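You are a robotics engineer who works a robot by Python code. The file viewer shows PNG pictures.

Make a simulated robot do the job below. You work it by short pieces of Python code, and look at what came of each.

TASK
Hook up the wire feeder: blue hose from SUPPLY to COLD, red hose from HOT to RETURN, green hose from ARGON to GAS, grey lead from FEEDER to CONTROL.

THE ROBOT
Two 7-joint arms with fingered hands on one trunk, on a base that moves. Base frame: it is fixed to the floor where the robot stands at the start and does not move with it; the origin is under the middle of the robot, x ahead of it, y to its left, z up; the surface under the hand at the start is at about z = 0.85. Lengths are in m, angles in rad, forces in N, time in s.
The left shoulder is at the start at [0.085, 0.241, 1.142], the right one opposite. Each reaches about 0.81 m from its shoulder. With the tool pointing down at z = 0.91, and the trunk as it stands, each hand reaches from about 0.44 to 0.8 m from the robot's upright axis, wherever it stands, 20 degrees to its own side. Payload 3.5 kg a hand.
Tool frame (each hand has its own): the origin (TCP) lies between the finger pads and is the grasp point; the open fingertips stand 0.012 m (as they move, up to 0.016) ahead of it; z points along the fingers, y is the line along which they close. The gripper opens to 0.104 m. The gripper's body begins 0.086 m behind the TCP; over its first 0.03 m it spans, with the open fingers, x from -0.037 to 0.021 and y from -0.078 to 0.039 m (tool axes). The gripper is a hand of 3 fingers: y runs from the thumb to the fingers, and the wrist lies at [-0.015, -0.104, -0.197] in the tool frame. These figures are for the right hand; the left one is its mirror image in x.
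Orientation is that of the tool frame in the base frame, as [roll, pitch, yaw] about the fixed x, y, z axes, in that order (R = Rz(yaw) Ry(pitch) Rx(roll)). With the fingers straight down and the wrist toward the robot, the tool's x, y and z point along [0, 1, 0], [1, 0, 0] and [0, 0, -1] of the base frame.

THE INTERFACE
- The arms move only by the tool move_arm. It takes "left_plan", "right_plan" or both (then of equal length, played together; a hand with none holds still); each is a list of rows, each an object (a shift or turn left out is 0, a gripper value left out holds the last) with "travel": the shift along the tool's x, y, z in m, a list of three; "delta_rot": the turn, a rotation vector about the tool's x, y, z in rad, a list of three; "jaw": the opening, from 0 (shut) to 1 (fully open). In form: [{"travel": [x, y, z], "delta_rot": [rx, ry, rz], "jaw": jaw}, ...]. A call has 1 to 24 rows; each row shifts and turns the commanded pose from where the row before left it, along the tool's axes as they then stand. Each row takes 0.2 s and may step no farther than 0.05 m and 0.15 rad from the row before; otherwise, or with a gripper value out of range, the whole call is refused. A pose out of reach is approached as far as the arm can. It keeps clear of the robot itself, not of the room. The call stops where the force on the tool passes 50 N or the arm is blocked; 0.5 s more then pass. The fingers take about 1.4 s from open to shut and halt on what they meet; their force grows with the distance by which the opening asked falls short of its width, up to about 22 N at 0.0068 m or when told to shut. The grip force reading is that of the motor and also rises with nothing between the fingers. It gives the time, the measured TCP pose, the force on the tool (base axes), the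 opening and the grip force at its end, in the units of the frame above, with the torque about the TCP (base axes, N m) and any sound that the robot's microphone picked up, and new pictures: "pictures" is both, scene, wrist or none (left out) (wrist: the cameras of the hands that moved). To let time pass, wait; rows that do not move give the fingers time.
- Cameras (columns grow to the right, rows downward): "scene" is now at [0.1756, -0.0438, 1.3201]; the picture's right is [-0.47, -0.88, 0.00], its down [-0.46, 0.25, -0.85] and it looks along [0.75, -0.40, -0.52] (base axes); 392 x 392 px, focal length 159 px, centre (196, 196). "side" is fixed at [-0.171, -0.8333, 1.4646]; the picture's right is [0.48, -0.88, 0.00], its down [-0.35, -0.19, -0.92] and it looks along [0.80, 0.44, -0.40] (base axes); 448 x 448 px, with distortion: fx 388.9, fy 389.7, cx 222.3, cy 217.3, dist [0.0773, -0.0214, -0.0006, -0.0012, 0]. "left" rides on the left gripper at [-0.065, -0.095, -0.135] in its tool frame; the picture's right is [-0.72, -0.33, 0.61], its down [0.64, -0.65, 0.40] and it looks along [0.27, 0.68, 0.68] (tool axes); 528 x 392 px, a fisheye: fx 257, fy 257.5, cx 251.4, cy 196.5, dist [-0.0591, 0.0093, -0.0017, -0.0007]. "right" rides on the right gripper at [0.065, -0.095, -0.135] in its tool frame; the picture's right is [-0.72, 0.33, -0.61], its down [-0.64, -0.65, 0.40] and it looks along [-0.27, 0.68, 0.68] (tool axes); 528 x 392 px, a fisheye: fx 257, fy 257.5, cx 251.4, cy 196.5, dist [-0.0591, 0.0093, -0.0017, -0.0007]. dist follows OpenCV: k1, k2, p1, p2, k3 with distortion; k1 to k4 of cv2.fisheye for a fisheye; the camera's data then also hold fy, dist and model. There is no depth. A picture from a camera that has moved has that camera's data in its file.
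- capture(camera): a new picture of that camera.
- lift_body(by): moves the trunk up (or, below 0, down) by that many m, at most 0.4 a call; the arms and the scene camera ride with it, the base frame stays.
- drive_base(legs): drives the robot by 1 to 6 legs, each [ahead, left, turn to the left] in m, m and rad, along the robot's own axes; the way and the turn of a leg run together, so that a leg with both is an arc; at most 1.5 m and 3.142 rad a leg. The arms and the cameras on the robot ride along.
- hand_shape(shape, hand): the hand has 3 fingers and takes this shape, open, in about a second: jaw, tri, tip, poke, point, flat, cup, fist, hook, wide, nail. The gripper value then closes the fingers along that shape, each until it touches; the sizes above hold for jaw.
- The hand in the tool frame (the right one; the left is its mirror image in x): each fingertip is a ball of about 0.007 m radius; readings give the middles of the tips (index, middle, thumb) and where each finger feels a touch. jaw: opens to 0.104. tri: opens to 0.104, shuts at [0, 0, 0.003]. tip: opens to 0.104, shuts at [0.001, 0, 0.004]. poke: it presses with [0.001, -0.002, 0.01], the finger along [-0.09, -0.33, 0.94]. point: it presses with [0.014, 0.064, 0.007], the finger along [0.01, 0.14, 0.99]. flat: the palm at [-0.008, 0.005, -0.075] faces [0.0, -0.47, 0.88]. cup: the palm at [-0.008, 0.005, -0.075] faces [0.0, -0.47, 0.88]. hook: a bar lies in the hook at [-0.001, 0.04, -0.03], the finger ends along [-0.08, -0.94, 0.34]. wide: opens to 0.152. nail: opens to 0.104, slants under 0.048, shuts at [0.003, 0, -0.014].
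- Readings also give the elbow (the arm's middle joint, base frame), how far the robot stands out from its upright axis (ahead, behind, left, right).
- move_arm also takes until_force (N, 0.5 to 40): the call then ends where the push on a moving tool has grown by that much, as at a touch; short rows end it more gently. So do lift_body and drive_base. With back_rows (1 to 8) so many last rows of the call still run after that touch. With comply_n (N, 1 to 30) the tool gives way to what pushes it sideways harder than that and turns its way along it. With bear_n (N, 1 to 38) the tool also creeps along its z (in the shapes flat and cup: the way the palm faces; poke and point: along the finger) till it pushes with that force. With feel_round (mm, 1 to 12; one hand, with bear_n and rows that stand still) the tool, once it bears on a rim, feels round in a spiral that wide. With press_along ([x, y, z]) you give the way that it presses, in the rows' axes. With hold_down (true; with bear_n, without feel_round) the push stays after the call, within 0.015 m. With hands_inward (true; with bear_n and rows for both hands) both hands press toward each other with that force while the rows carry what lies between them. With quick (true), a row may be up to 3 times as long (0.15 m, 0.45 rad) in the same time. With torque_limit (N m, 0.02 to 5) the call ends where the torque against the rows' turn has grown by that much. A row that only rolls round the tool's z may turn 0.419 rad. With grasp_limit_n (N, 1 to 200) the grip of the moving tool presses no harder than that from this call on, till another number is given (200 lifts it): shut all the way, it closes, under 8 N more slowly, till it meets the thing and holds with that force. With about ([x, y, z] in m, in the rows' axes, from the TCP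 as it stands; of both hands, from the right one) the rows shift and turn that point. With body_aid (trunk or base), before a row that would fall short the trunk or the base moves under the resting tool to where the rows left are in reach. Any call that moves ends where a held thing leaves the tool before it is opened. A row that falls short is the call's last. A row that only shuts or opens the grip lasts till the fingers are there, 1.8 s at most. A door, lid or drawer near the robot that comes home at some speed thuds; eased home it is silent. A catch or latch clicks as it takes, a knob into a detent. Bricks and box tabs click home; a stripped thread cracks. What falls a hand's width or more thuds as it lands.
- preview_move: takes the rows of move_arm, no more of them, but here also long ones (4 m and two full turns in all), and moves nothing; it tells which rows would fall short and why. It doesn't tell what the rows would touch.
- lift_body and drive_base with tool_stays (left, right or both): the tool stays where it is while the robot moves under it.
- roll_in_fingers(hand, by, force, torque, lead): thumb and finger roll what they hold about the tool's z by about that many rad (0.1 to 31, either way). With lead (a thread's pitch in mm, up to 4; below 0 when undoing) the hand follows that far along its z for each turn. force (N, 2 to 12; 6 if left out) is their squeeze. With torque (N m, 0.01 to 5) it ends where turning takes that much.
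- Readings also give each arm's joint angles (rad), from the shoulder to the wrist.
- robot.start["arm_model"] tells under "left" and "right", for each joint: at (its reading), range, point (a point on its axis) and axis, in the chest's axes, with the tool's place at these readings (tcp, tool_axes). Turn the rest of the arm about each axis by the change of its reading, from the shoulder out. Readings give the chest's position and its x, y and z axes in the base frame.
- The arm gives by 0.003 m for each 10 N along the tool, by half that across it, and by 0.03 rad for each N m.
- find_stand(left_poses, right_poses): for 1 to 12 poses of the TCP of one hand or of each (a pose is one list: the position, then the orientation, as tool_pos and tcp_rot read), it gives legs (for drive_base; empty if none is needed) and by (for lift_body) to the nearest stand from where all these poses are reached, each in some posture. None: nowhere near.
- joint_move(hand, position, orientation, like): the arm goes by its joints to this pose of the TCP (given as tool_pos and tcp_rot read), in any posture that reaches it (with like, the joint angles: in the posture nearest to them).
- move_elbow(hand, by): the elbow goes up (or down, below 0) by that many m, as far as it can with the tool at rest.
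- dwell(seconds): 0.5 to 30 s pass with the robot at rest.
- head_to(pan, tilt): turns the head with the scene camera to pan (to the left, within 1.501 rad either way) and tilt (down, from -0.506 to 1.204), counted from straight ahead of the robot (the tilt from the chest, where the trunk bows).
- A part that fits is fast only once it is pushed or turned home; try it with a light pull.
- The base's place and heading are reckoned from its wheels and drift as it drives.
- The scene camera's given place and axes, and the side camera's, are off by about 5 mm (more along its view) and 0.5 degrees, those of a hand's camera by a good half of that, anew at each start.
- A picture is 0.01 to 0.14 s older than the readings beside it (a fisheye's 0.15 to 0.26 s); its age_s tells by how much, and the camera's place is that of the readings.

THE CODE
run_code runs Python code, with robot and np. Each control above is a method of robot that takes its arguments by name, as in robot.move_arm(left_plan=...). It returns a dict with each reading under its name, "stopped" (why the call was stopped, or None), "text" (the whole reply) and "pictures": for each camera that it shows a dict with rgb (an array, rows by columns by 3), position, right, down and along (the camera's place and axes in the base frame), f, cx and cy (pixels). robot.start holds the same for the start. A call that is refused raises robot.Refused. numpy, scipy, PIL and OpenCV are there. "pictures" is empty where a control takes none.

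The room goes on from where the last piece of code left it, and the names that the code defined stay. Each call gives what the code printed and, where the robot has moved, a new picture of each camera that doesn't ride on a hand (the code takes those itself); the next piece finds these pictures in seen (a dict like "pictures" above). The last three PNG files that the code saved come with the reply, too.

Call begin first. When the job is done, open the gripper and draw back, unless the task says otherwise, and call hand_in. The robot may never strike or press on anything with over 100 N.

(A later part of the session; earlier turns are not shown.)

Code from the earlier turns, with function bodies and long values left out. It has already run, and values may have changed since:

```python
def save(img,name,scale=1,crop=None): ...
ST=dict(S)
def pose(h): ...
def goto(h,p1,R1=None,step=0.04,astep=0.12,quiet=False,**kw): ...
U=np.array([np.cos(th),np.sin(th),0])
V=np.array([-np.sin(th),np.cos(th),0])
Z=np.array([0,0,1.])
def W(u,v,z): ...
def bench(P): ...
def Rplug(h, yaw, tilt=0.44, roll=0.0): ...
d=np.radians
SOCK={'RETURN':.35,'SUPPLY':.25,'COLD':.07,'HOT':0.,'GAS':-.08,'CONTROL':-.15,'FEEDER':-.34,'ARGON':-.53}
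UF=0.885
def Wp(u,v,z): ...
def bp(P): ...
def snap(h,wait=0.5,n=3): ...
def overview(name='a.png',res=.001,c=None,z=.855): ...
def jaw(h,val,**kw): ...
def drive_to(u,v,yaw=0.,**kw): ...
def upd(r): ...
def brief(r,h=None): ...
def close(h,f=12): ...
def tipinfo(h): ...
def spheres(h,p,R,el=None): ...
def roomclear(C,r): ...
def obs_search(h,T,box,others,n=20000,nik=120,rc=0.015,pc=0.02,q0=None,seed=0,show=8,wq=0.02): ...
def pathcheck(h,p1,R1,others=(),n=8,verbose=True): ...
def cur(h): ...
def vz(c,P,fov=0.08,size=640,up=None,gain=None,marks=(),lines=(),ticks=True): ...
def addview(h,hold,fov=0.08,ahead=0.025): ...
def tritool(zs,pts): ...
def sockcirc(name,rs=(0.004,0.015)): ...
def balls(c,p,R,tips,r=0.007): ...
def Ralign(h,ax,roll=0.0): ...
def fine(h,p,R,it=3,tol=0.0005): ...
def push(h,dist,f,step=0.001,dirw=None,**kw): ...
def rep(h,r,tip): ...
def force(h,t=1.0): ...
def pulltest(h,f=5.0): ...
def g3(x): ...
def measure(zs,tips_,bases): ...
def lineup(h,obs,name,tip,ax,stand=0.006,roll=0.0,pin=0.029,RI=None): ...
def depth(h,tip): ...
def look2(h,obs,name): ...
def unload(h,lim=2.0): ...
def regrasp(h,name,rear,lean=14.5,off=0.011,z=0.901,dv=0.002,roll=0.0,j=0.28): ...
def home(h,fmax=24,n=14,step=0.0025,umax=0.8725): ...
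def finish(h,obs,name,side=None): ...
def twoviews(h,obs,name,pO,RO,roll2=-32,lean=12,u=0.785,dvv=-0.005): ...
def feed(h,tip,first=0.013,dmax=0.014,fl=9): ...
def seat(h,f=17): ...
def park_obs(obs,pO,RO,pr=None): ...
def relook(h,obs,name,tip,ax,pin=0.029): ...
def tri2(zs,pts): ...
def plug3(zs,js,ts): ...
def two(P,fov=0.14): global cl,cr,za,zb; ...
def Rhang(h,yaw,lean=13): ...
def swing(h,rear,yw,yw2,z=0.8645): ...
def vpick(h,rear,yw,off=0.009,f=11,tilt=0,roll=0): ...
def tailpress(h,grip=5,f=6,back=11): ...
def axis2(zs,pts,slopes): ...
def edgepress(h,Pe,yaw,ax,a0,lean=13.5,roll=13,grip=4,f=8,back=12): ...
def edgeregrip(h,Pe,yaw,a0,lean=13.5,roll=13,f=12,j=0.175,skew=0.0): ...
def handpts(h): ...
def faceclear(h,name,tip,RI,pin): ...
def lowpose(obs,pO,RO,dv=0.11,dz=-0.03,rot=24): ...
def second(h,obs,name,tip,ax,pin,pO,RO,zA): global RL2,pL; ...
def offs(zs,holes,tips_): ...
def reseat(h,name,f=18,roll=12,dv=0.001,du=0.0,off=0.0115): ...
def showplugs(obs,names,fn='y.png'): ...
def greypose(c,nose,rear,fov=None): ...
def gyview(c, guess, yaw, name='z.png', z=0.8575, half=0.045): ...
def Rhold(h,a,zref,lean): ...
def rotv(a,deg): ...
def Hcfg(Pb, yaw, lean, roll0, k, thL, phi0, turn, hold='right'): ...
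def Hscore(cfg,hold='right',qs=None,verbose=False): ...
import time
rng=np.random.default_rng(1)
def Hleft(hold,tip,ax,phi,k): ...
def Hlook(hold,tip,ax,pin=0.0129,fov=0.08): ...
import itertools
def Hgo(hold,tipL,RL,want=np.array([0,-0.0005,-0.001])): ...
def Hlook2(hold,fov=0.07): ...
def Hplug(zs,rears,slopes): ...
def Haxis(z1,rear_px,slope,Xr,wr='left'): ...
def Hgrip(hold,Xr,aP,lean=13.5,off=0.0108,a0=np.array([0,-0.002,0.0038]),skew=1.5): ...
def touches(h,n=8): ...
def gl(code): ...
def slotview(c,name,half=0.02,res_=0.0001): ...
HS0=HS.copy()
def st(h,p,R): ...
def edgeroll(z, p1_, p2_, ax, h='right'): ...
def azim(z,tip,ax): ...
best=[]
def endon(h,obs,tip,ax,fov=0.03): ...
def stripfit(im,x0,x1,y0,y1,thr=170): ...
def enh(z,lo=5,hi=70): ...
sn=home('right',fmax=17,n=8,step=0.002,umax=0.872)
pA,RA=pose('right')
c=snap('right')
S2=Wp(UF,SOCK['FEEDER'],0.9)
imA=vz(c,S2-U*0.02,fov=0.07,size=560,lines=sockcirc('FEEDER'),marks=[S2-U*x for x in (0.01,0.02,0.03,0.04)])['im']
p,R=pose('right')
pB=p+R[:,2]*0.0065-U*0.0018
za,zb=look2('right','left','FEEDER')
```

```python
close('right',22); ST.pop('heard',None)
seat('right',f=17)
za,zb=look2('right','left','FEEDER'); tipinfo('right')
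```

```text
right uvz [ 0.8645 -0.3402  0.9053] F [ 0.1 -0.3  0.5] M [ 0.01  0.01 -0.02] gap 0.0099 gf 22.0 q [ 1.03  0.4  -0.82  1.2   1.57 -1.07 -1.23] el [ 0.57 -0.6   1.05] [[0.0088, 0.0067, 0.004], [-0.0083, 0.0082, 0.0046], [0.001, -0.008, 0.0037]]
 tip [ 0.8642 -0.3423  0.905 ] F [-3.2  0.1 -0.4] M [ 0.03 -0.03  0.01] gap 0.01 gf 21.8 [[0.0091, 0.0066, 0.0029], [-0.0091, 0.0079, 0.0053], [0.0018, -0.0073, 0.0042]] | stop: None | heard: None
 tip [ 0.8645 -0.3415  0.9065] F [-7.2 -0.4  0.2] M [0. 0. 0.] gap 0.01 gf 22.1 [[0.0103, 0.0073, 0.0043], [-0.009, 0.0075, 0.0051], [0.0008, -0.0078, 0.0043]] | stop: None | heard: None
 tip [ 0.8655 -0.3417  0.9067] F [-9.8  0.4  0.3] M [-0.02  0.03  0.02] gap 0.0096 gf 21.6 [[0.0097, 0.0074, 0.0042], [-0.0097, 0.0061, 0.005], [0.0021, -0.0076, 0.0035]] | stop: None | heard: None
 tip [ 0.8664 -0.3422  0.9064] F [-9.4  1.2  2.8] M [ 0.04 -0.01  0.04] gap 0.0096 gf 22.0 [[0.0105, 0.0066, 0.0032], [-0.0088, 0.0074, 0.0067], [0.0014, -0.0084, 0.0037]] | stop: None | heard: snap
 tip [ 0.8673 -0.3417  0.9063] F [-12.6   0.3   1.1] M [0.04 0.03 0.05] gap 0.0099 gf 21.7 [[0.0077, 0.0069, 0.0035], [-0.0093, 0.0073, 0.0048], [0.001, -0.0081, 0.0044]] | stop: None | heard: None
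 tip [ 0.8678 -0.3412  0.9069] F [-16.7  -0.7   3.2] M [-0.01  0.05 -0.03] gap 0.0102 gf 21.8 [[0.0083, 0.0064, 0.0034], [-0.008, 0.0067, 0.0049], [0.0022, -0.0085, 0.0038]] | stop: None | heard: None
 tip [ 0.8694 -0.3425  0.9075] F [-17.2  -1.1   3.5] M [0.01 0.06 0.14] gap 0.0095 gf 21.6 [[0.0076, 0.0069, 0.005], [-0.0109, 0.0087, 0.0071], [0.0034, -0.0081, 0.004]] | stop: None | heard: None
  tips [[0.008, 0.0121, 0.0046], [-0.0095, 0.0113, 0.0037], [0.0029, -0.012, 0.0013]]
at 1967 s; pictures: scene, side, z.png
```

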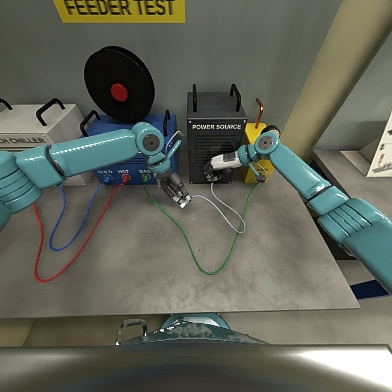

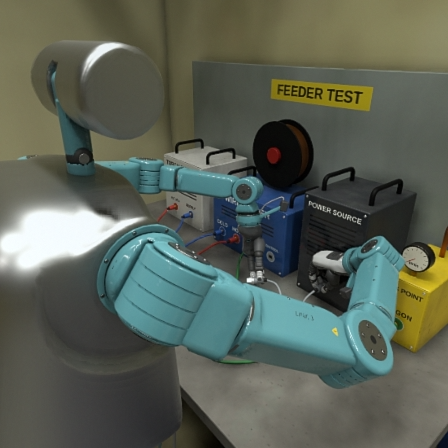

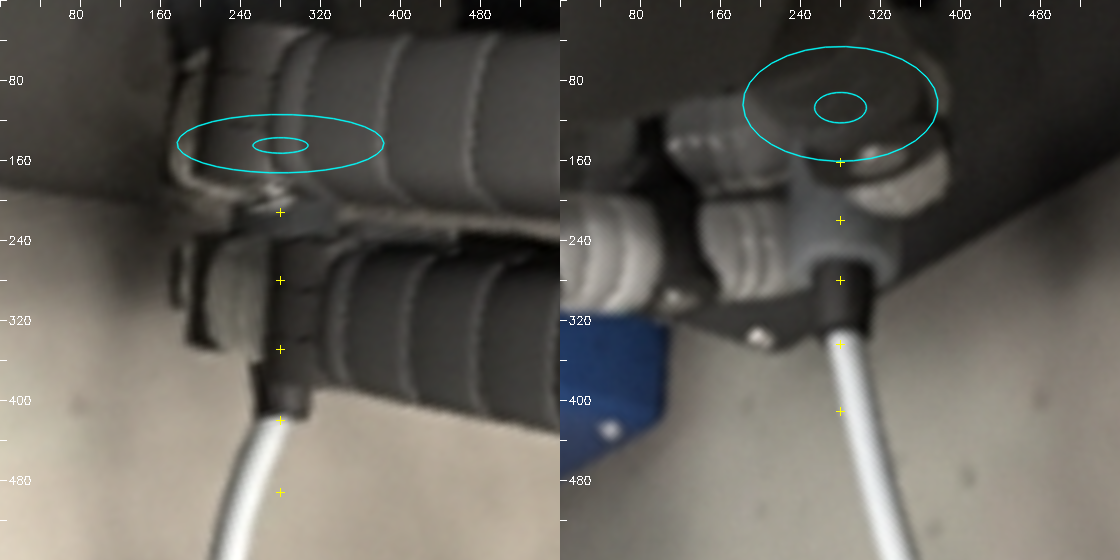

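```python
unload('right'); finish('right','left','FEEDER'); brief(None,'left'); touches('left',3)
```

```text
pull [ 0.0001 -0.0003  0.    ] [2.  2.4 1.8] None
  pull [ 0.0001 -0.0004  0.    ] [2.2 2.8 1.7] None
  pull [-0.0008 -0.0006  0.0011] [1.3 0.8 0.4] None
  pull [-0.0009 -0.0005  0.0011] [3.3 0.8 0.5] None
  pull [-0.0006 -0.0002  0.0012] [ 1.5  0.9 -0.1] None
  pull [-0.0008 -0.0002  0.0013] [4.5 1.8 0.3] None
 held at [5.4 1.2 0. ] [-0.0008 -0.0002  0.0013]
 relaxed [1.2 1.6 0.4]
right uvz [ 0.7899 -0.3601  0.9966] F [-0.4  0.5 -0.8] M [-0.   -0.02 -0.01] gap 0.0328 gf 0.1 q [ 1.    0.65 -0.74  1.74  1.54 -1.14 -0.84] el [ 0.54 -0.67  1.06] 
left uvz [ 0.7493 -0.2396  0.9256] F [ 0.2 -0.2 -0.3] M [ 0.01 -0.04  0.02] gap 0.0093 gf 14.5 q [ 1.46  0.43 -1.48  1.48  1.58 -1.4   2.01] el [0.62 0.07 1.14] [[-0.0082, 0.0045, 0.0039], [0.0098, 0.006, 0.0039], [0.0007, -0.0103, 0.0045]]
tips [[-0.0087, 0.0085, 0.0041], [0.0098, 0.0111, 0.0029], [0.0013, -0.0149, 0.0029]]
touch-tip [[0.0006, -0.0046, -0.0], [0.0005, -0.0047, 0.001], [-0.0002, 0.0046, 0.0011]]
at 1985 s; pictures: scene, side, z.png
```

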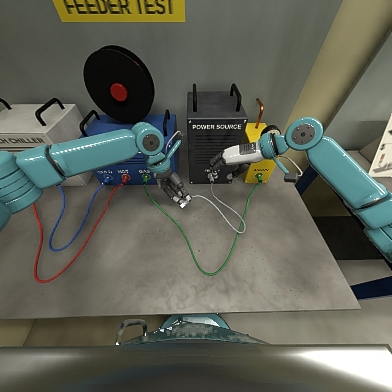

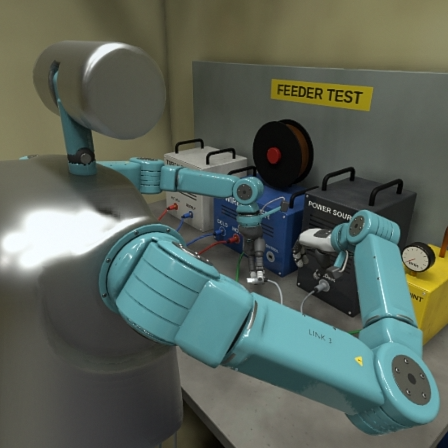

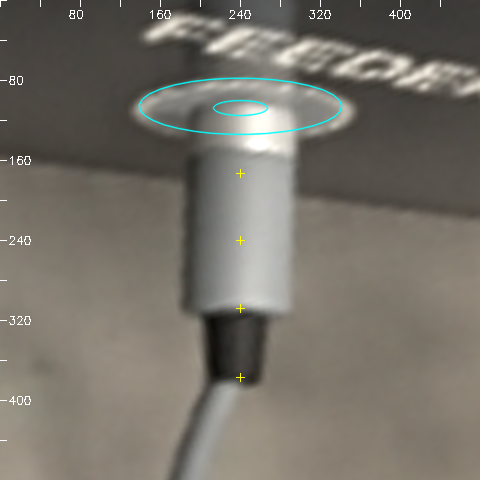

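```python
def mirR(R): return (np.eye(3)-2*np.outer(V,V))@R@np.diag([-1.,1,1])
def mirP(p,v0): b=bp(p); return Wp(b[0],2*v0-b[1],b[2])
pH,RH,rs=best[1]; o=rs[1]
pHl,RHl=mirP(pH,-0.26),mirR(RH); pOr,ROr=mirP(o['p'],-0.26),mirR(o['R'])
goto('right',Wp(0.73,-0.44,1.02),pose('right')[1],quiet=True)
pl,Rl=pose('left'); goto('left',pl+W(-0.02,0.03,0.03),Rl,step=0.015,quiet=True)
w=pathcheck('left',pHl,RHl,[cur('right')],n=8); assert w>0.012
```

```text
0.12 [ 0.729 -0.214  0.955] e 0.000 m 0.65 rc 0.050 pc 0.169 [ 1.41  0.62 -1.4   1.65  1.73 -1.36  2.24] [0.6  0.13 1.14]
0.25 [ 0.728 -0.216  0.954] e 0.000 m 0.57 rc 0.035 pc 0.169 [ 1.32  0.7  -1.35  1.69  1.83 -1.22  2.43] [0.58 0.15 1.12]
0.38 [ 0.726 -0.219  0.952] e 0.000 m 0.36 rc 0.045 pc 0.171 [ 1.22  0.79 -1.32  1.77  1.9  -1.04  2.64] [0.55 0.17 1.11]
0.50 [ 0.725 -0.221  0.951] e 0.000 m 0.13 rc 0.043 pc 0.167 [ 1.12  0.86 -1.32  1.87  1.93 -0.81  2.87] [0.53 0.19 1.1 ]
0.62 [ 0.724 -0.223  0.949] e 0.000 m 0.02 rc 0.045 pc 0.162 [ 1.35  0.93 -1.72  1.99  2.16 -0.35  2.98] [0.54 0.2  1.13]
0.75 [ 0.723 -0.225  0.948] e 0.000 m 0.02 rc 0.051 pc 0.159 [ 1.45  0.91 -1.95  2.1   2.44  0.04  2.98] [0.54 0.2  1.15]
0.88 [ 0.721 -0.228  0.946] e 0.000 m 0.02 rc 0.060 pc 0.160 [ 1.35  0.88 -1.9   2.21  2.66  0.36  2.98] [0.54 0.19 1.13]
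1.00 [ 0.72  -0.23   0.945] e 0.000 m 0.02 rc 0.056 pc 0.143 [ 1.13  0.82 -1.7   2.28  2.82  0.67  2.98] [0.53 0.18 1.08]
at 1987 s; pictures: scene, side
```

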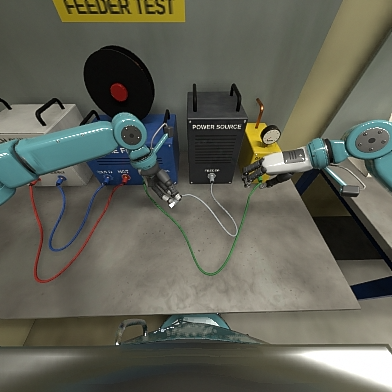

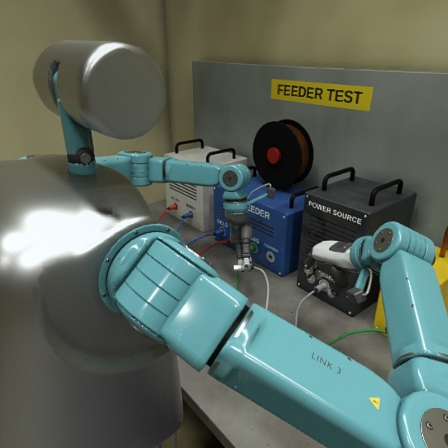

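```python
for yw_,p in ((75,Wp(0.715,-0.18,0.95)),(20,Wp(0.70,-0.18,0.94))):
    R=Rplug('left',d(yw_),d(14),0); w=pathcheck('left',p,R,[cur('right')],n=3); assert w>0.015
    goto('left',p,R,step=0.015,astep=0.08)
drive_to(0.136,-0.164,tool_stays='left')
c=overview('a.png')
```

```text
0.33 [ 0.725 -0.201  0.954] e 0.000 m 0.50 rc 0.070 pc 0.116 [ 1.6   0.5  -1.56  1.77  1.39 -1.51  1.84] [0.62 0.09 1.18]
0.67 [ 0.72  -0.191  0.952] e 0.000 m 0.48 rc 0.080 pc 0.102 [ 1.69  0.47 -1.69  1.97  1.13 -1.52  1.66] [0.63 0.09 1.2 ]
1.00 [ 0.715 -0.18   0.95 ] e 0.000 m 0.33 rc 0.083 pc 0.143 [ 1.75  0.46 -1.86  2.19  0.8  -1.52  1.51] [0.63 0.09 1.22]
left uvz [ 0.7147 -0.1797  0.9501] F [-0.6 -0.  -0.2] M [-0.    0.01  0.  ] gap 0.0093 gf 15.1 q [ 1.73  0.47 -1.84  2.19  0.79 -1.53  1.5 ] el [0.63 0.08 1.21] [[-0.0082, 0.0042, 0.0039], [0.0104, 0.0059, 0.0032], [0.0013, -0.0096, 0.0044]]
0.33 [ 0.71  -0.18   0.947] e 0.000 m 0.26 rc 0.080 pc 0.141 [ 1.76  0.59 -1.9   2.26  0.72 -1.28  1.23] [0.61 0.12 1.22]
0.67 [ 0.705 -0.18   0.943] e 0.000 m 0.25 rc 0.076 pc 0.142 [ 1.8   0.69 -1.96  2.27  0.73 -0.99  0.92] [0.59 0.15 1.22]
1.00 [ 0.7  -0.18  0.94] e 0.000 m 0.29 rc 0.073 pc 0.146 [ 1.88  0.74 -2.06  2.22  0.88 -0.68  0.54] [0.58 0.16 1.24]
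left uvz [ 0.698  -0.1798  0.9381] F [ 0.6 -0.3 -0.8] M [-0.02  0.03  0.  ] gap 0.0093 gf 14.8 q [ 1.88  0.75 -2.05  2.23  0.88 -0.7   0.54] el [0.58 0.16 1.23] [[-0.0076, 0.0039, 0.0035], [0.0105, 0.0053, 0.0038], [0.0006, -0.0097, 0.0038]]
left uvz [ 0.6987 -0.1833  0.9384] F [0.8 0.1 0.6] M [-0.   -0.05  0.01] gap 0.0093 gf 14.9 q [ 1.84  0.28 -2.03  1.5   1.41 -0.52  0.1 ] el [0.5  0.13 1.23] [[-0.0079, 0.0041, 0.0037], [0.0108, 0.0051, 0.0037], [0.0015, -0.0099, 0.0049]]
right uvz [ 0.5931 -0.3444  1.0201] F [ 0.4 -0.1 -1.3] M [-0.02 -0.02 -0.01] gap 0.0328 gf 0.1 q [ 0.86  0.96 -0.59  1.98  1.75 -1.14 -0.88] el [ 0.33 -0.65  1.09] 
base [ 0.141  -0.1672 -0.0194]
at 1999 s; pictures: scene, side, a.png
```

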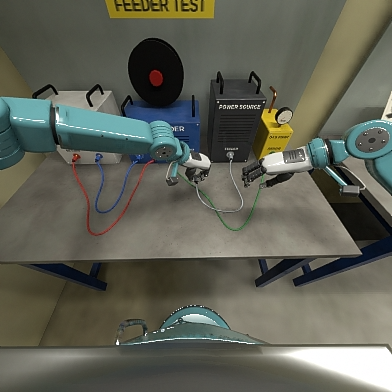

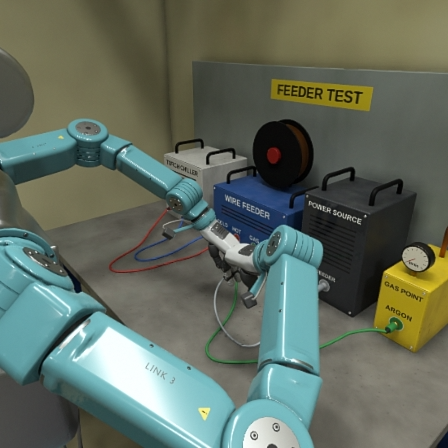

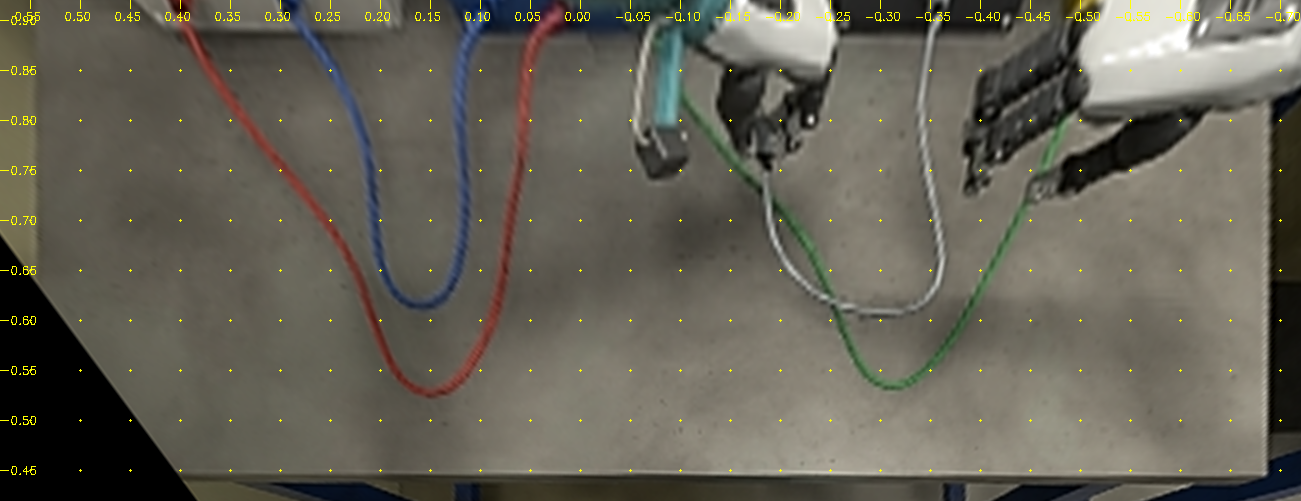

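```python
r=upd(robot.move_elbow(hand='left',by=-0.11)); brief(r,'left')
pH=Wp(0.655,-0.175,0.92); RH=Rplug('left',d(-8),d(52),0)
w=pathcheck('left',pH,RH,[cur('right')],n=4); assert w>0.015
goto('left',pH,RH,step=0.012,astep=0.06)
tipG=np.array([0.032,-0.002,0.004]); axG=np.array([1.,0,0])
p,R=pose('left'); T=bp(p+R@tipG); C=T+bench(R@axG)*0.11
HS=HS0.copy()
rs=obs_search('right',T,(C[0]-0.03,C[0]+0.035,C[1]-0.035,C[1]+0.01,C[2]-0.04,C[2]+0.03),[cur('left')],n=30000,nik=80,pc=0.014,show=6)
```

```text
left uvz [ 0.699  -0.1828  0.9383] F [0.5 0.9 0.3] M [-0.01  0.03 -0.02] gap 0.0093 gf 15.0 q [ 1.39  0.34 -1.38  1.5   1.09 -0.97 -0.11] el [0.49 0.14 1.12] [[-0.0081, 0.0057, 0.0047], [0.0102, 0.0056, 0.0038], [0.0009, -0.0099, 0.004]]
0.25 [ 0.688 -0.181  0.934] e 0.000 m 0.81 rc 0.068 pc 0.080 [ 1.35  0.41 -1.41  1.65  0.93 -0.89 -0.14] [0.48 0.16 1.12]
0.50 [ 0.677 -0.179  0.929] e 0.000 m 0.74 rc 0.063 pc 0.077 [ 1.3   0.47 -1.44  1.77  0.75 -0.82 -0.17] [0.47 0.18 1.1 ]
0.75 [ 0.666 -0.177  0.925] e 0.000 m 0.64 rc 0.059 pc 0.083 [ 1.24  0.53 -1.47  1.87  0.58 -0.73 -0.23] [0.46 0.2  1.09]
1.00 [ 0.655 -0.175  0.92 ] e 0.000 m 0.58 rc 0.054 pc 0.095 [ 1.18  0.59 -1.49  1.93  0.4  -0.64 -0.3 ] [0.44 0.21 1.08]
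left uvz [ 0.6546 -0.1744  0.9199] F [ 0.4 -0.4  0.2] M [0. 0. 0.] gap 0.0101 gf 14.7 q [ 1.19  0.59 -1.5   1.94  0.4  -0.64 -0.29] el [0.44 0.21 1.08] [[-0.0083, 0.0045, 0.0042], [0.0084, 0.0065, 0.0045], [0.0017, -0.01, 0.004]]
cands 23
0 D 0.118 cam [ 0.735 -0.179  1.046] tcp [ 0.686 -0.256  0.895] (120, 280) q [ 1.35  0.04 -1.11  0.78  0.94 -1.76  1.13] m 0.24 rc 0.016 pc 0.026 el [ 0.49 -0.4   1.12]
1 D 0.117 cam [ 0.727 -0.178  1.048] tcp [ 0.685 -0.258  0.895] (120, 280) q [ 1.3   0.08 -1.07  0.92  0.86 -1.8   1.22] m 0.21 rc 0.018 pc 0.023 el [ 0.48 -0.41  1.11]
2 D 0.121 cam [ 0.718 -0.199  1.055] tcp [ 0.662 -0.269  0.902] (100, 200) q [ 1.33  0.12 -1.1   0.86  1.06 -1.81  1.  ] m 0.19 rc 0.022 pc 0.023 el [ 0.48 -0.42  1.11]
3 D 0.125 cam [ 0.717 -0.201  1.059] tcp [ 0.653 -0.268  0.907] (100, 200) q [ 1.31  0.16 -1.07  0.96  1.06 -1.87  1.15] m 0.14 rc 0.028 pc 0.019 el [ 0.48 -0.43  1.11]
4 D 0.126 cam [ 0.73  -0.177  1.057] tcp [ 0.695 -0.256  0.902] (120, 280) q [ 1.33  0.07 -1.08  0.87  0.88 -1.76  1.14] m 0.25 rc 0.025 pc 0.031 el [ 0.48 -0.41  1.11]
5 D 0.127 cam [ 0.731 -0.176  1.057] tcp [ 0.686 -0.259  0.907] (120, 280) q [ 1.32  0.07 -1.07  0.92  0.85 -1.83  1.26] m 0.17 rc 0.030 pc 0.026 el [ 0.48 -0.41  1.11]
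at 2003 s; pictures: scene, side
```

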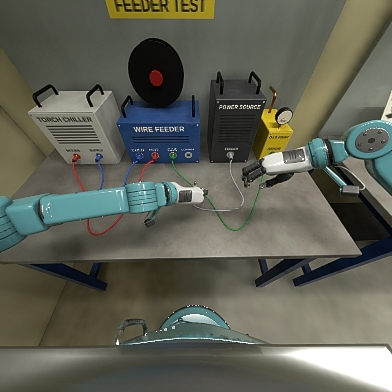

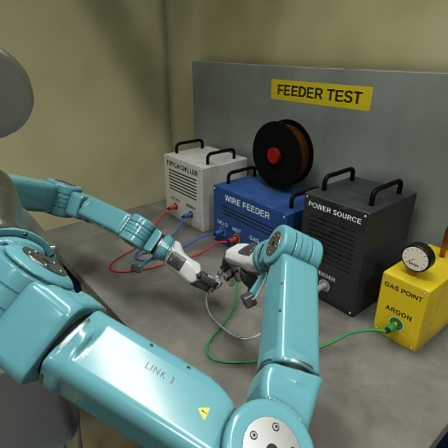

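```python
upd(robot.hand_shape(shape='tip',hand='right')); jaw('right',0.2)
r=upd(robot.move_elbow(hand='right',by=0.07))
o=rs[4]; pre=o['p']+W(-0.02,-0.08,0.07)
w=pathcheck('right',pre,o['R'],[cur('left')],n=5); assert w>0.02
goto('right',pre,o['R'],step=0.025)
w=pathcheck('right',o['p'],o['R'],[cur('left')],n=3,verbose=False); print(w); assert w>0.012
goto('right',o['p'],o['R'],step=0.015)
imE=endon('left','right',tipG,axG,fov=0.04)
zE=addview('right','left',fov=0.06,ahead=0.025); save(zE['im'],'y.png')
```

```text
0.20 [ 0.609 -0.343  1.011] e 0.000 m 0.48 rc 0.143 pc 0.089 [ 1.32  1.07 -1.18  2.03  1.54 -0.9  -0.24] [ 0.35 -0.66  1.16]
0.40 [ 0.626 -0.341  1.001] e 0.000 m 0.52 rc 0.134 pc 0.090 [ 1.39  0.94 -1.22  1.99  1.27 -1.13  0.34] [ 0.39 -0.64  1.16]
0.60 [ 0.642 -0.339  0.991] e 0.000 m 0.62 rc 0.120 pc 0.095 [ 1.46  0.77 -1.28  1.84  1.19 -1.39  0.75] [ 0.42 -0.6   1.16]
0.80 [ 0.658 -0.338  0.982] e 0.000 m 0.40 rc 0.107 pc 0.095 [ 1.51  0.6  -1.32  1.59  1.22 -1.61  1.04] [ 0.46 -0.56  1.17]
1.00 [ 0.675 -0.336  0.972] e 0.000 m 0.22 rc 0.095 pc 0.089 [ 1.54  0.41 -1.34  1.23  1.27 -1.78  1.25] [ 0.48 -0.51  1.17]
right uvz [ 0.6748 -0.3353  0.9734] F [ 0.8  0.2 -0.3] M [ 0.02 -0.01 -0.03] gap 0.0208 gf 0.0 q [ 1.6   0.42 -1.44  1.22  1.35 -1.74  1.25] el [ 0.48 -0.51  1.19] 
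0.02507723168934728
right uvz [ 0.6949 -0.2564  0.9018] F [-0.1 -1.   0.6] M [-0.02 -0.01  0.04] gap 0.0208 gf 0.0 q [ 1.49  0.12 -1.47  0.88  1.25 -1.61  1.23] el [ 0.49 -0.41  1.15] 
off axis 15.9 deg
at 2016 s; pictures: scene, side, z.png, y.png
```

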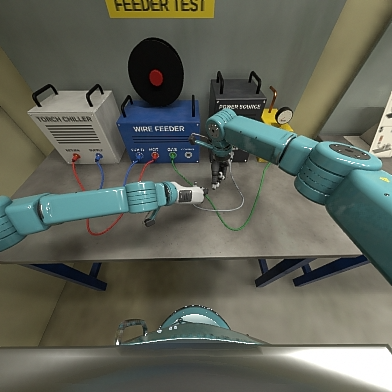

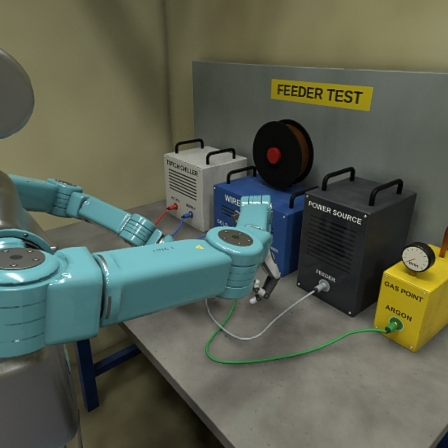

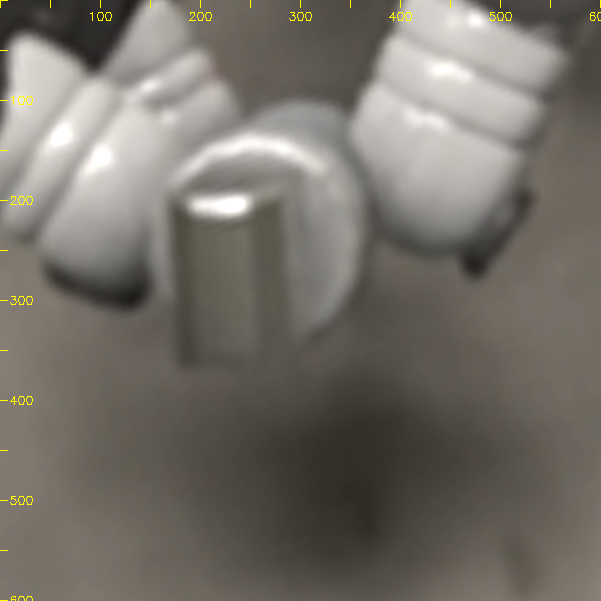

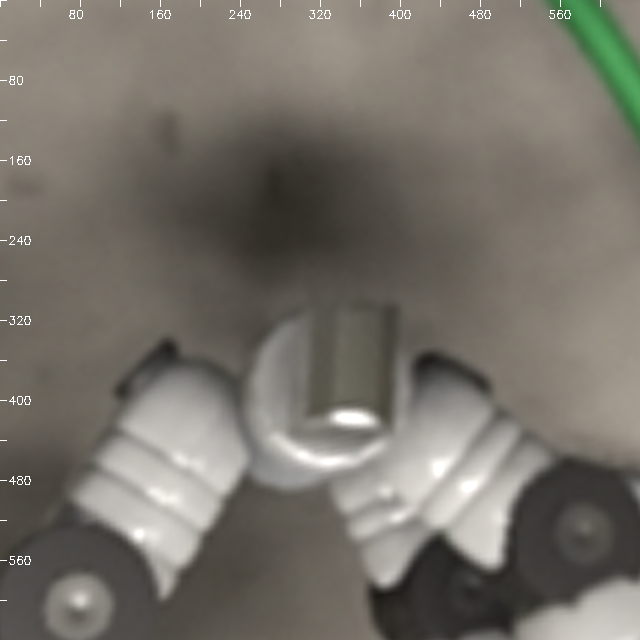

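```python
t0=time.time(); rs2=[]
combos=list(itertools.product([(0.625,-0.205,0.925),(0.625,-0.205,0.94)],[-30,-45,-60],[42,50],[15,30,45,60],[0,2],[93,70,50]))
rng.shuffle(combos)
qs={'left':np.array(ST['left_joint angles']),'right':np.array([1.55,0.5,-1.5,1.5,1.5,-1.3,1.4])}
for Pb,yw_,ln_,r0,k_,tl in combos:
    if time.time()-t0>70: break
    par=(Pb,yw_,ln_,r0,k_,tl); cfg=Hcfg(*par,2,93,hold='left')
    if min(roomclear(*spheres(h,*x)) for h,x in zip(('left','right','right','left'),cfg))<0.015: continue
    s=Hscore(cfg,hold='left',qs=qs)
    if s and s[2]>0.0: rs2.append((par,s))
rs2.sort(key=lambda x:-x[1][0]); print(len(rs2))
for par,s in rs2[:14]: print([np.round(x,3).tolist() for x in par],'m %.2f rc %.3f pc %.3f'%s[:3],*[q.round(1)[3:] for q in s[3]])
```

```text
86
[[0.625, -0.205, 0.925], -60, 42, 60, 0, 70] m 0.29 rc 0.036 pc 0.028 [ 1.9  0.4 -1.3 -0.5] [ 1.   1.8 -1.7  2.2] [ 1.7  1.4 -1.   1.5] [ 2.   0.5 -0.6 -0.8]
[[0.625, -0.205, 0.925], -60, 42, 60, 0, 50] m 0.29 rc 0.036 pc 0.028 [ 1.9  0.4 -1.3 -0.5] [ 1.   1.8 -1.7  2.2] [ 1.6  1.5 -1.2  1.7] [ 1.8  1.5 -0.8 -1.9]
[[0.625, -0.205, 0.925], -60, 42, 60, 0, 93] m 0.29 rc 0.029 pc 0.025 [ 1.9  0.4 -1.3 -0.5] [ 1.   1.8 -1.7  2.2] [ 1.7  1.5 -0.8  1. ] [ 2.   0.1 -1.2 -0.5]
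[[0.625, -0.205, 0.925], -60, 50, 60, 0, 93] m 0.28 rc 0.030 pc 0.025 [ 2.   0.2 -1.2 -0.5] [ 1.1  1.7 -1.7  2.3] [ 1.8  1.4 -0.8  1.1] [ 2.  -0.1 -1.1 -0.5]
[[0.625, -0.205, 0.925], -60, 50, 60, 0, 70] m 0.28 rc 0.038 pc 0.028 [ 2.   0.2 -1.2 -0.5] [ 1.1  1.7 -1.7  2.3] [ 1.7  1.3 -1.1  1.6] [ 2.   0.2 -0.5 -0.6]
[[0.625, -0.205, 0.925], -60, 50, 60, 0, 50] m 0.28 rc 0.038 pc 0.028 [ 2.   0.2 -1.2 -0.5] [ 1.1  1.7 -1.7  2.3] [ 1.6  1.4 -1.3  1.9] [ 1.8  1.5 -0.7 -2.1]
[[0.625, -0.205, 0.94], -60, 42, 60, 0, 93] m 0.27 rc 0.044 pc 0.025 [ 2.   0.4 -1.3 -0.5] [ 1.1  1.8 -1.7  2.2] [ 1.7  1.5 -0.8  1. ] [ 2.   0.2 -1.2 -0.5]
[[0.625, -0.205, 0.94], -60, 42, 60, 0, 50] m 0.27 rc 0.051 pc 0.028 [ 2.   0.4 -1.3 -0.5] [ 1.1  1.8 -1.7  2.2] [ 1.6  1.5 -1.3  1.8] [ 1.8  1.5 -0.8 -1.9]
[[0.625, -0.205, 0.94], -60, 42, 60, 0, 70] m 0.27 rc 0.051 pc 0.028 [ 2.   0.4 -1.3 -0.5] [ 1.1  1.8 -1.7  2.2] [ 1.7  1.5 -1.1  1.5] [ 2.   0.6 -0.6 -0.8]
[[0.625, -0.205, 0.94], -60, 50, 30, 2, 50] m 0.26 rc 0.048 pc 0.026 [ 1.9  0.9 -0.5 -0.8] [ 1.4  1.9 -1.1 -0.5] [ 0.7  2.1 -1.7 -1.6] [ 1.2  2.1 -1.3 -2.6]
[[0.625, -0.205, 0.94], -60, 42, 15, 2, 50] m 0.26 rc 0.042 pc 0.026 [ 1.7  1.5 -1.  -1.7] [ 1.5  1.9 -1.  -0.2] [ 0.8  2.1 -1.6 -1.3] [ 0.7  2.1 -1.7 -2.7]
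[[0.625, -0.205, 0.94], -60, 50, 60, 0, 93] m 0.25 rc 0.045 pc 0.025 [ 2.   0.2 -1.3 -0.5] [ 1.1  1.7 -1.8  2.3] [ 1.8  1.4 -0.9  1.1] [ 2.1 -0.1 -1.1 -0.5]
[[0.625, -0.205, 0.94], -60, 50, 60, 0, 50] m 0.25 rc 0.053 pc 0.028 [ 2.   0.2 -1.3 -0.5] [ 1.1  1.7 -1.8  2.3] [ 1.6  1.4 -1.3  1.9] [ 1.8  1.5 -0.7 -2. ]
[[0.625, -0.205, 0.94], -60, 50, 60, 0, 70] m 0.25 rc 0.053 pc 0.028 [ 2.   0.2 -1.3 -0.5] [ 1.1  1.7 -1.8  2.3] [ 1.7  1.4 -1.1  1.6] [ 2.   0.3 -0.5 -0.6]
at 2016 s; pictures: none, as the robot has not moved
```

```python
for r0,tl,ln_ in ((60,70,46),(70,70,46),(75,70,46),(70,70,42)):
    cfg=Hcfg((0.625,-0.205,0.928),-60,ln_,r0,0,tl,2,93,hold='left'); s=Hscore(cfg,hold='left',qs=qs); print(r0,tl,ln_,s and np.round(s[:3],3))
cfg=Hcfg((0.625,-0.205,0.928),-60,46,70,0,70,2,93,hold='left'); (Ph0,Rh0),_,_,_=cfg
pw,Rw=pose('right'); goto('right',pw+W(-0.01,-0.07,0.06),Rw,step=0.02,quiet=True); goto('right',pw+W(-0.03,-0.13,0.12),Rw,step=0.03,quiet=True)
w=pathcheck('left',Ph0,Rh0,[cur('right')],n=8); assert w>0.015
```

```text
60 70 46 [0.281 0.04  0.028]
70 70 46 [0.369 0.033 0.028]
75 70 46 [0.412 0.03  0.028]
70 70 42 [0.381 0.032 0.028]
0.12 [ 0.651 -0.178  0.92 ] e 0.000 m 0.55 rc 0.053 pc 0.150 [ 1.21  0.56 -1.52  1.96  0.36 -0.75 -0.31] [0.45 0.2  1.08]
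0.25 [ 0.647 -0.182  0.922] e 0.000 m 0.53 rc 0.052 pc 0.148 [ 1.23  0.51 -1.54  1.98  0.32 -0.87 -0.32] [0.45 0.19 1.08]
0.38 [ 0.644 -0.186  0.923] e 0.000 m 0.53 rc 0.052 pc 0.147 [ 1.24  0.46 -1.57  1.99  0.29 -0.98 -0.34] [0.46 0.18 1.08]
0.50 [ 0.64  -0.19   0.924] e 0.000 m 0.53 rc 0.050 pc 0.145 [ 1.26  0.4  -1.6   1.99  0.26 -1.09 -0.36] [0.47 0.16 1.08]
0.62 [ 0.636 -0.194  0.925] e 0.000 m 0.53 rc 0.046 pc 0.143 [ 1.28  0.34 -1.64  1.98  0.24 -1.2  -0.38] [0.47 0.14 1.08]
0.75 [ 0.632 -0.197  0.926] e 0.000 m 0.55 rc 0.042 pc 0.143 [ 1.29  0.28 -1.67  1.96  0.21 -1.29 -0.4 ] [0.48 0.13 1.09]
0.88 [ 0.629 -0.201  0.927] e 0.000 m 0.57 rc 0.038 pc 0.142 [ 1.3   0.22 -1.71  1.94  0.2  -1.39 -0.43] [0.48 0.11 1.09]
1.00 [ 0.625 -0.205  0.928] e 0.000 m 0.54 rc 0.033 pc 0.143 [ 1.31  0.16 -1.74  1.91  0.18 -1.47 -0.46] [0.48 0.09 1.09]
at 2018 s; pictures: scene, side
```

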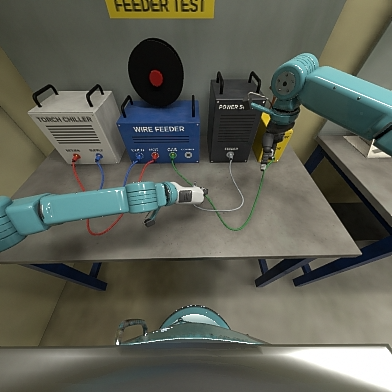

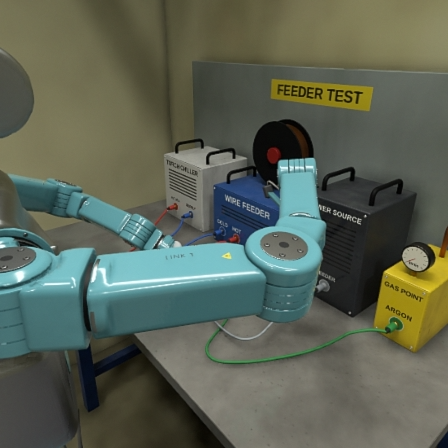

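```python
goto('left',Ph0,Rh0,step=0.012,astep=0.06)
tipG=np.array([0.032,0.002,0.0035]); axG=np.array([0.992,0.12,0.0]); axG/=np.linalg.norm(axG)
pW,RW,a,T_=Hleft('left',tipG,axG,2,0); Rv=rotv(a,55)@RW
w=pathcheck('right',pW+a*0.06,Rv,[cur('left')],n=6); assert w>0.015
goto('right',pW+a*0.06,Rv,step=0.025,quiet=True); goto('right',pW+a*0.027,Rv,step=0.008)
zA,_=Hlook('left',tipG,axG,fov=0.06)
goto('right',pW+a*0.027,RW,step=0.008,astep=0.08)
zB,_=Hlook('left',tipG,axG,fov=0.06)
save(np.hstack([zA['im'],zB['im']]),'z.png'); save(np.hstack([zA['raw'],zB['raw']]),'y.png')
```

```text
left uvz [ 0.6235 -0.2064  0.9288] F [ 0.9 -0.3 -0.6] M [-0.02  0.    0.  ] gap 0.0103 gf 15.1 q [ 1.31  0.14 -1.74  1.9   0.18 -1.49 -0.46] el [0.48 0.09 1.09] [[-0.0074, 0.0058, 0.0044], [0.0096, 0.0052, 0.0041], [-0.0005, -0.0101, 0.0034]]
0.17 [ 0.663 -0.369  1.015] e 0.000 m 0.26 rc 0.127 pc 0.125 [ 1.62  0.59 -1.35  1.38  1.42 -1.75  1.25] [ 0.46 -0.56  1.19]
0.33 [ 0.663 -0.349  1.009] e 0.000 m 0.35 rc 0.130 pc 0.109 [ 1.58  0.62 -1.31  1.43  1.45 -1.66  1.29] [ 0.46 -0.56  1.18]
0.50 [ 0.662 -0.328  1.003] e 0.000 m 0.44 rc 0.125 pc 0.094 [ 1.53  0.64 -1.27  1.48  1.47 -1.57  1.33] [ 0.45 -0.57  1.17]
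0.67 [ 0.661 -0.308  0.998] e 0.000 m 0.54 rc 0.119 pc 0.081 [ 1.47  0.66 -1.24  1.53  1.48 -1.47  1.36] [ 0.44 -0.58  1.16]
0.83 [ 0.66  -0.287  0.992] e 0.000 m 0.65 rc 0.114 pc 0.070 [ 1.41  0.68 -1.21  1.57  1.48 -1.36  1.38] [ 0.44 -0.58  1.14]
1.00 [ 0.659 -0.267  0.987] e 0.000 m 0.77 rc 0.109 pc 0.060 [ 1.34  0.69 -1.18  1.61  1.48 -1.24  1.4 ] [ 0.43 -0.58  1.13]
right uvz [ 0.6471 -0.2443  0.9666] F [-0.5  0.4 -0.5] M [ 0.01  0.   -0.02] gap 0.0208 gf 0.1 q [ 1.3   0.67 -1.21  1.65  1.43 -1.2   1.46] el [ 0.44 -0.57  1.12] 
tip in wrench frame [0.001  0.0007 0.0251]
right uvz [ 0.6465 -0.2431  0.9653] F [-1.5  0.4 -0.6] M [-0.01 -0.01 -0.02] gap 0.0208 gf 0.0 q [ 1.47  0.36 -1.29  1.2   1.61 -1.75  2.12] el [ 0.48 -0.49  1.15] 
tip in wrench frame [ 0.0009 -0.0004  0.0238]
at 2029 s; pictures: scene, side, z.png, y.png
```

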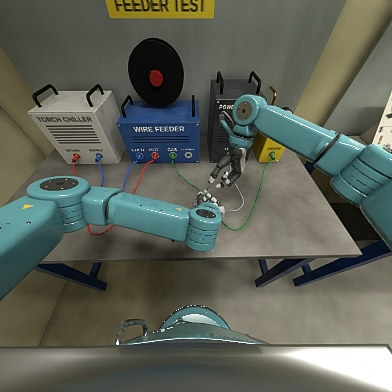

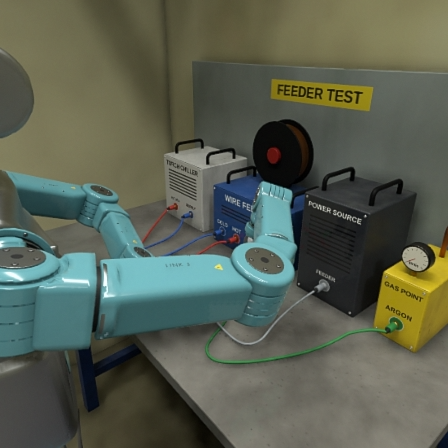

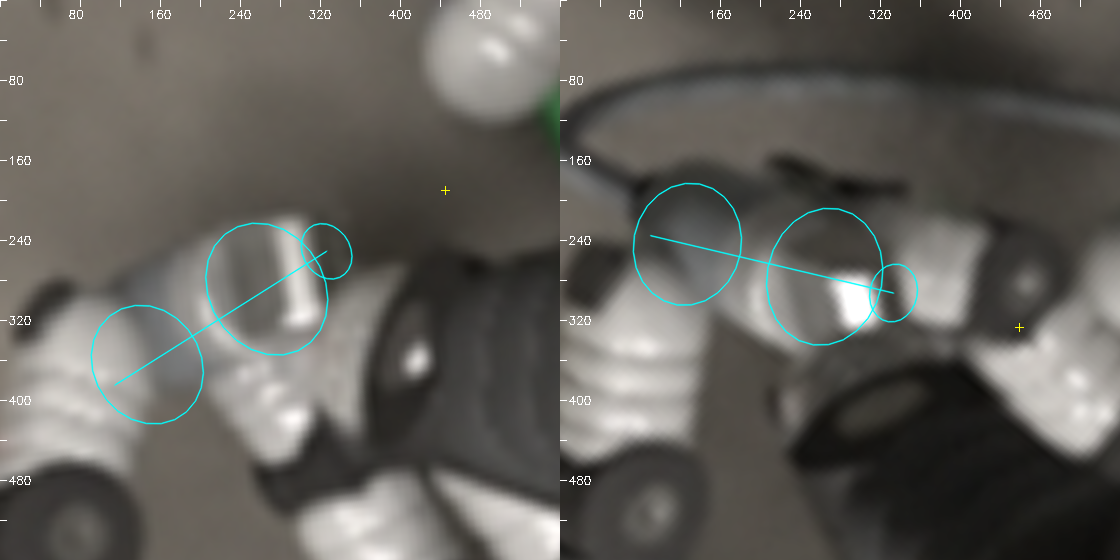

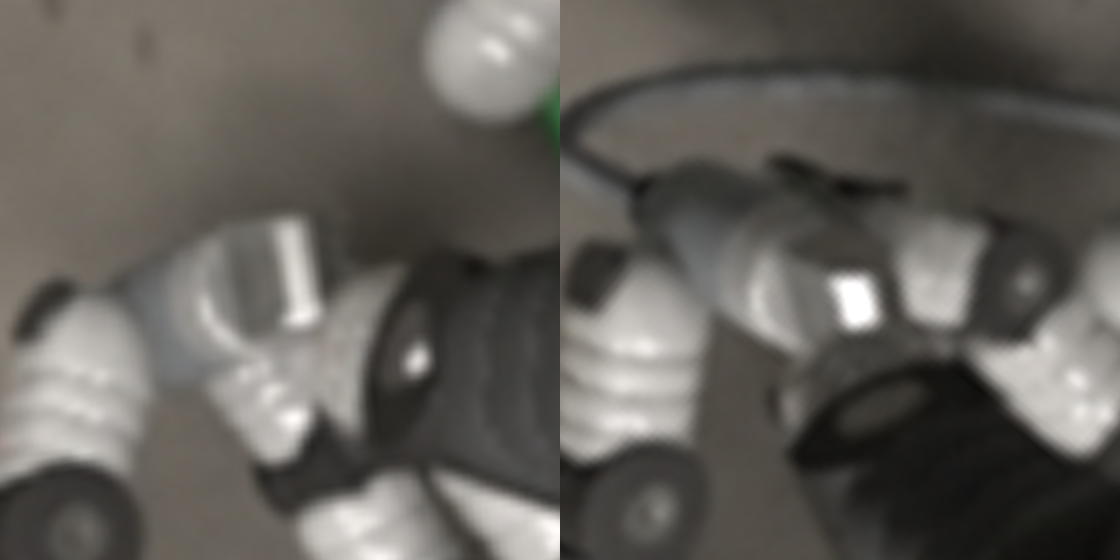

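```python
t1,e1=tritool([zA,zB,zE],[(321,268),(335,315),(360,358)]); print(t1.round(4),e1)
t2,e2=tritool([zA,zE],[(321,268),(360,358)]); print(t2.round(4),e2)
cn,e3=tritool([zA,zB],[(305,218),(308,273)]); print('corner',cn.round(4),e3,(cn+np.array([0,0.002,-0.0056])).round(4))
cn,e3=tritool([zA,zB,zE],[(305,218),(308,273),(338,306)]); print('corner',cn.round(4),e3,(cn+np.array([0,0.002,-0.0056])).round(4))
```

```text
[0.0317 0.0023 0.002 ] [np.float64(0.99), np.float64(1.05), np.float64(1.73)]
[0.0259 0.0041 0.004 ] [np.float64(0.59), np.float64(0.59)]
corner [ 0.0332 -0.0006  0.0068] [np.float64(0.28), np.float64(0.28)] [0.0332 0.0014 0.0012]
corner [0.0322 0.0004 0.0069] [np.float64(0.2), np.float64(0.87), np.float64(0.89)] [0.0322 0.0024 0.0013]
at 2029 s; pictures: none, as the robot has not moved
```

```python
tipG=np.array([0.0324,0.002,0.0015]); axG=np.array([0.99,0.11,-0.06]); axG/=np.linalg.norm(axG)
pW,RW,a,T_=Hleft('left',tipG,axG,2,0)
goto('right',pW+a*0.02,RW,step=0.008,astep=0.08,quiet=True)
Hgo('left',tipG,RW,want=np.array([0,-0.0007,-0.002]))
close('right',6); brief(None,'left'); touches('right',3)
z1,z2=Hlook('left',tipG,axG)
```

```text
[-0.0007 -0.0005 -0.0017]
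[-0.0007 -0.0005 -0.0016]
[0.0002 0.001  0.0003]
[0.0003 0.0014 0.0012]
right uvz [ 0.638  -0.2259  0.9479] F [-0.  -0.4  0.5] M [-0.    0.01  0.  ] gap 0.0017 gf 5.9 q [ 1.44  0.38 -1.33  1.33  1.57 -1.66  2.25] el [ 0.48 -0.5   1.14] [[0.0007, 0.002, 0.0055], None, [0.0003, -0.0065, 0.0034]]
left uvz [ 0.6234 -0.2061  0.9284] F [-0.1  0.1 -0.9] M [0.03 0.02 0.02] gap 0.0096 gf 14.8 q [ 1.31  0.14 -1.74  1.9   0.18 -1.49 -0.46] el [0.48 0.09 1.09] [[-0.0073, 0.004, 0.0053], [0.0088, 0.006, 0.0042], [0.0008, -0.0098, 0.0039]]
tips [[0.0008, 0.0058, 0.0034], [-0.0085, -0.0033, -0.0575], [-0.0002, -0.0126, 0.002]]
touch-tip [[0.0, -0.0032, 0.0016], [nan, nan, nan], [0.0, 0.0059, 0.0009]]
tip in wrench frame [-0.0012 -0.0018 -0.0024]
at 2040 s; pictures: scene, side, z.png
```

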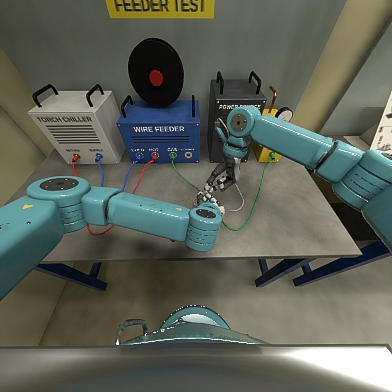

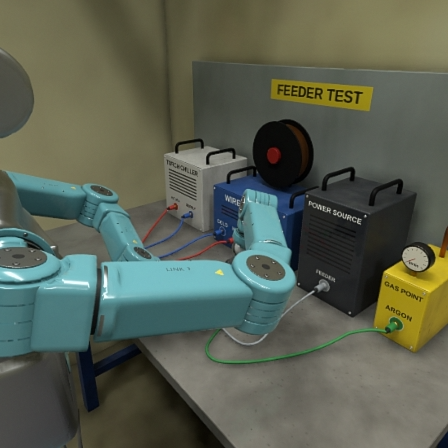

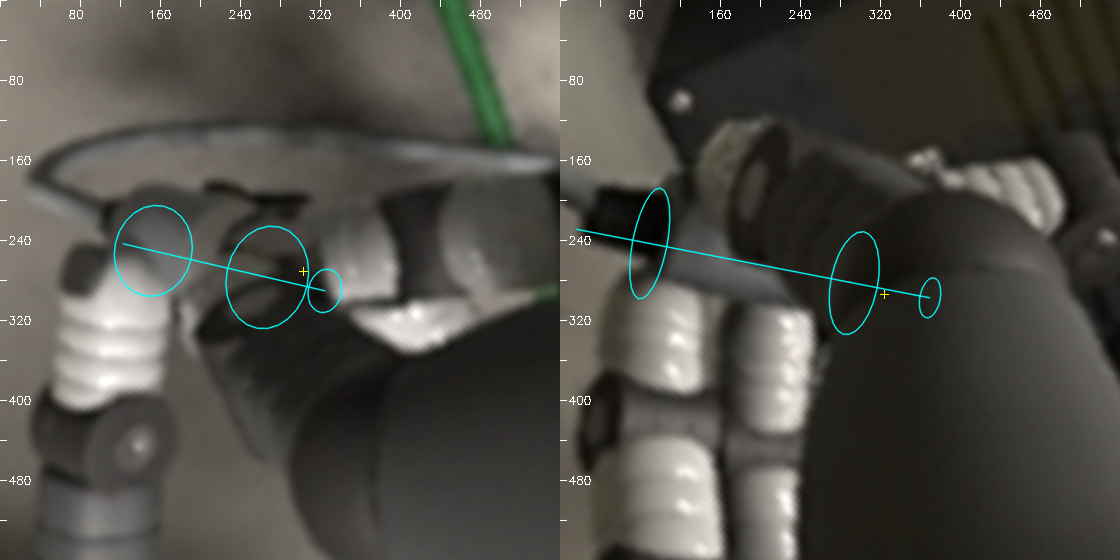

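```python
close('right',15); tipinfo('right')
ft=np.array(ST['right_fingertips']); assert ST['right_grip_force']>11 and ft[0,1]-ft[2,1]>0.0145 and abs(ft[0,0]-ft[2,0])<0.004
p,R=pose('left'); a=R@axG; up0=-R[:,2]; up0-=a*(up0@a); up0/=np.linalg.norm(up0)
jaw('left',0.17); tipinfo('right'); ft=np.array(ST['right_fingertips']); assert ft[0,1]-ft[2,1]>0.0145
jaw('left',0.32)
goto('left',p-R[:,2]*0.026,R,step=0.006,quiet=True)
pw,Rw=pose('right'); goto('right',pw,rotv(a,70)@Rw,astep=0.06)
R1=Rhold('left',a,-rotv(a,-23)@up0,d(13.5)); p1=pw-a*0.031-R1[:,2]*0.028
print(pathcheck('left',p1,R1,[],n=2))
goto('left',p1,R1,step=0.006,astep=0.06)
z1,z2=Hlook2('left'); tipinfo('right')
```

```text
right uvz [ 0.6383 -0.2251  0.9481] F [ 2.6 -0.4  0.6] M [ 0.03 -0.04 -0.06] gap 0.0012 gf 14.6 q [ 1.44  0.38 -1.33  1.33  1.57 -1.66  2.26] el [ 0.48 -0.5   1.14] [[0.0015, 0.0012, 0.0039], None, [0.0001, -0.0064, 0.0031]]
  tips [[0.0017, 0.0048, 0.0045], [-0.0085, -0.0033, -0.0575], [-0.0009, -0.0116, 0.0027]]
  tips [[0.0005, 0.0057, 0.0042], [-0.0085, -0.0033, -0.0575], [-0.0008, -0.0112, 0.0033]]
right uvz [ 0.6351 -0.2248  0.9475] F [ 0.  -0.6  0.1] M [ 0.01 -0.02  0.03] gap 0.0015 gf 14.8 q [ 1.22  0.72 -1.26  1.77  1.31 -0.94  1.36] el [ 0.41 -0.59  1.1 ] [[0.0045, 0.0026, 0.004], None, [0.0043, -0.0056, 0.0031]]
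0.50 [ 0.602 -0.205  0.934] e 0.000 m 0.43 rc 0.042 pc 1.000 [ 1.35  0.31 -1.77  2.09  0.21 -1.27 -0.55] [0.48 0.13 1.1 ]
1.00 [ 0.603 -0.197  0.936] e 0.000 m 0.38 rc 0.046 pc 1.000 [ 1.43  0.48 -1.81  2.13  0.29 -0.91 -0.69] [0.48 0.18 1.13]
0.041649799637067164
left uvz [ 0.6021 -0.1965  0.9348] F [-0.6  1.4 -0.4] M [ 0.01 -0.01 -0.04] gap 0.0324 gf 0.0 q [ 1.43  0.48 -1.82  2.13  0.28 -0.9  -0.69] el [0.47 0.19 1.13] 
  tips [[0.0038, 0.0072, 0.0052], [-0.0085, -0.0033, -0.0575], [0.0044, -0.0105, 0.0029]]
at 2052 s; pictures: scene, side, z.png
```

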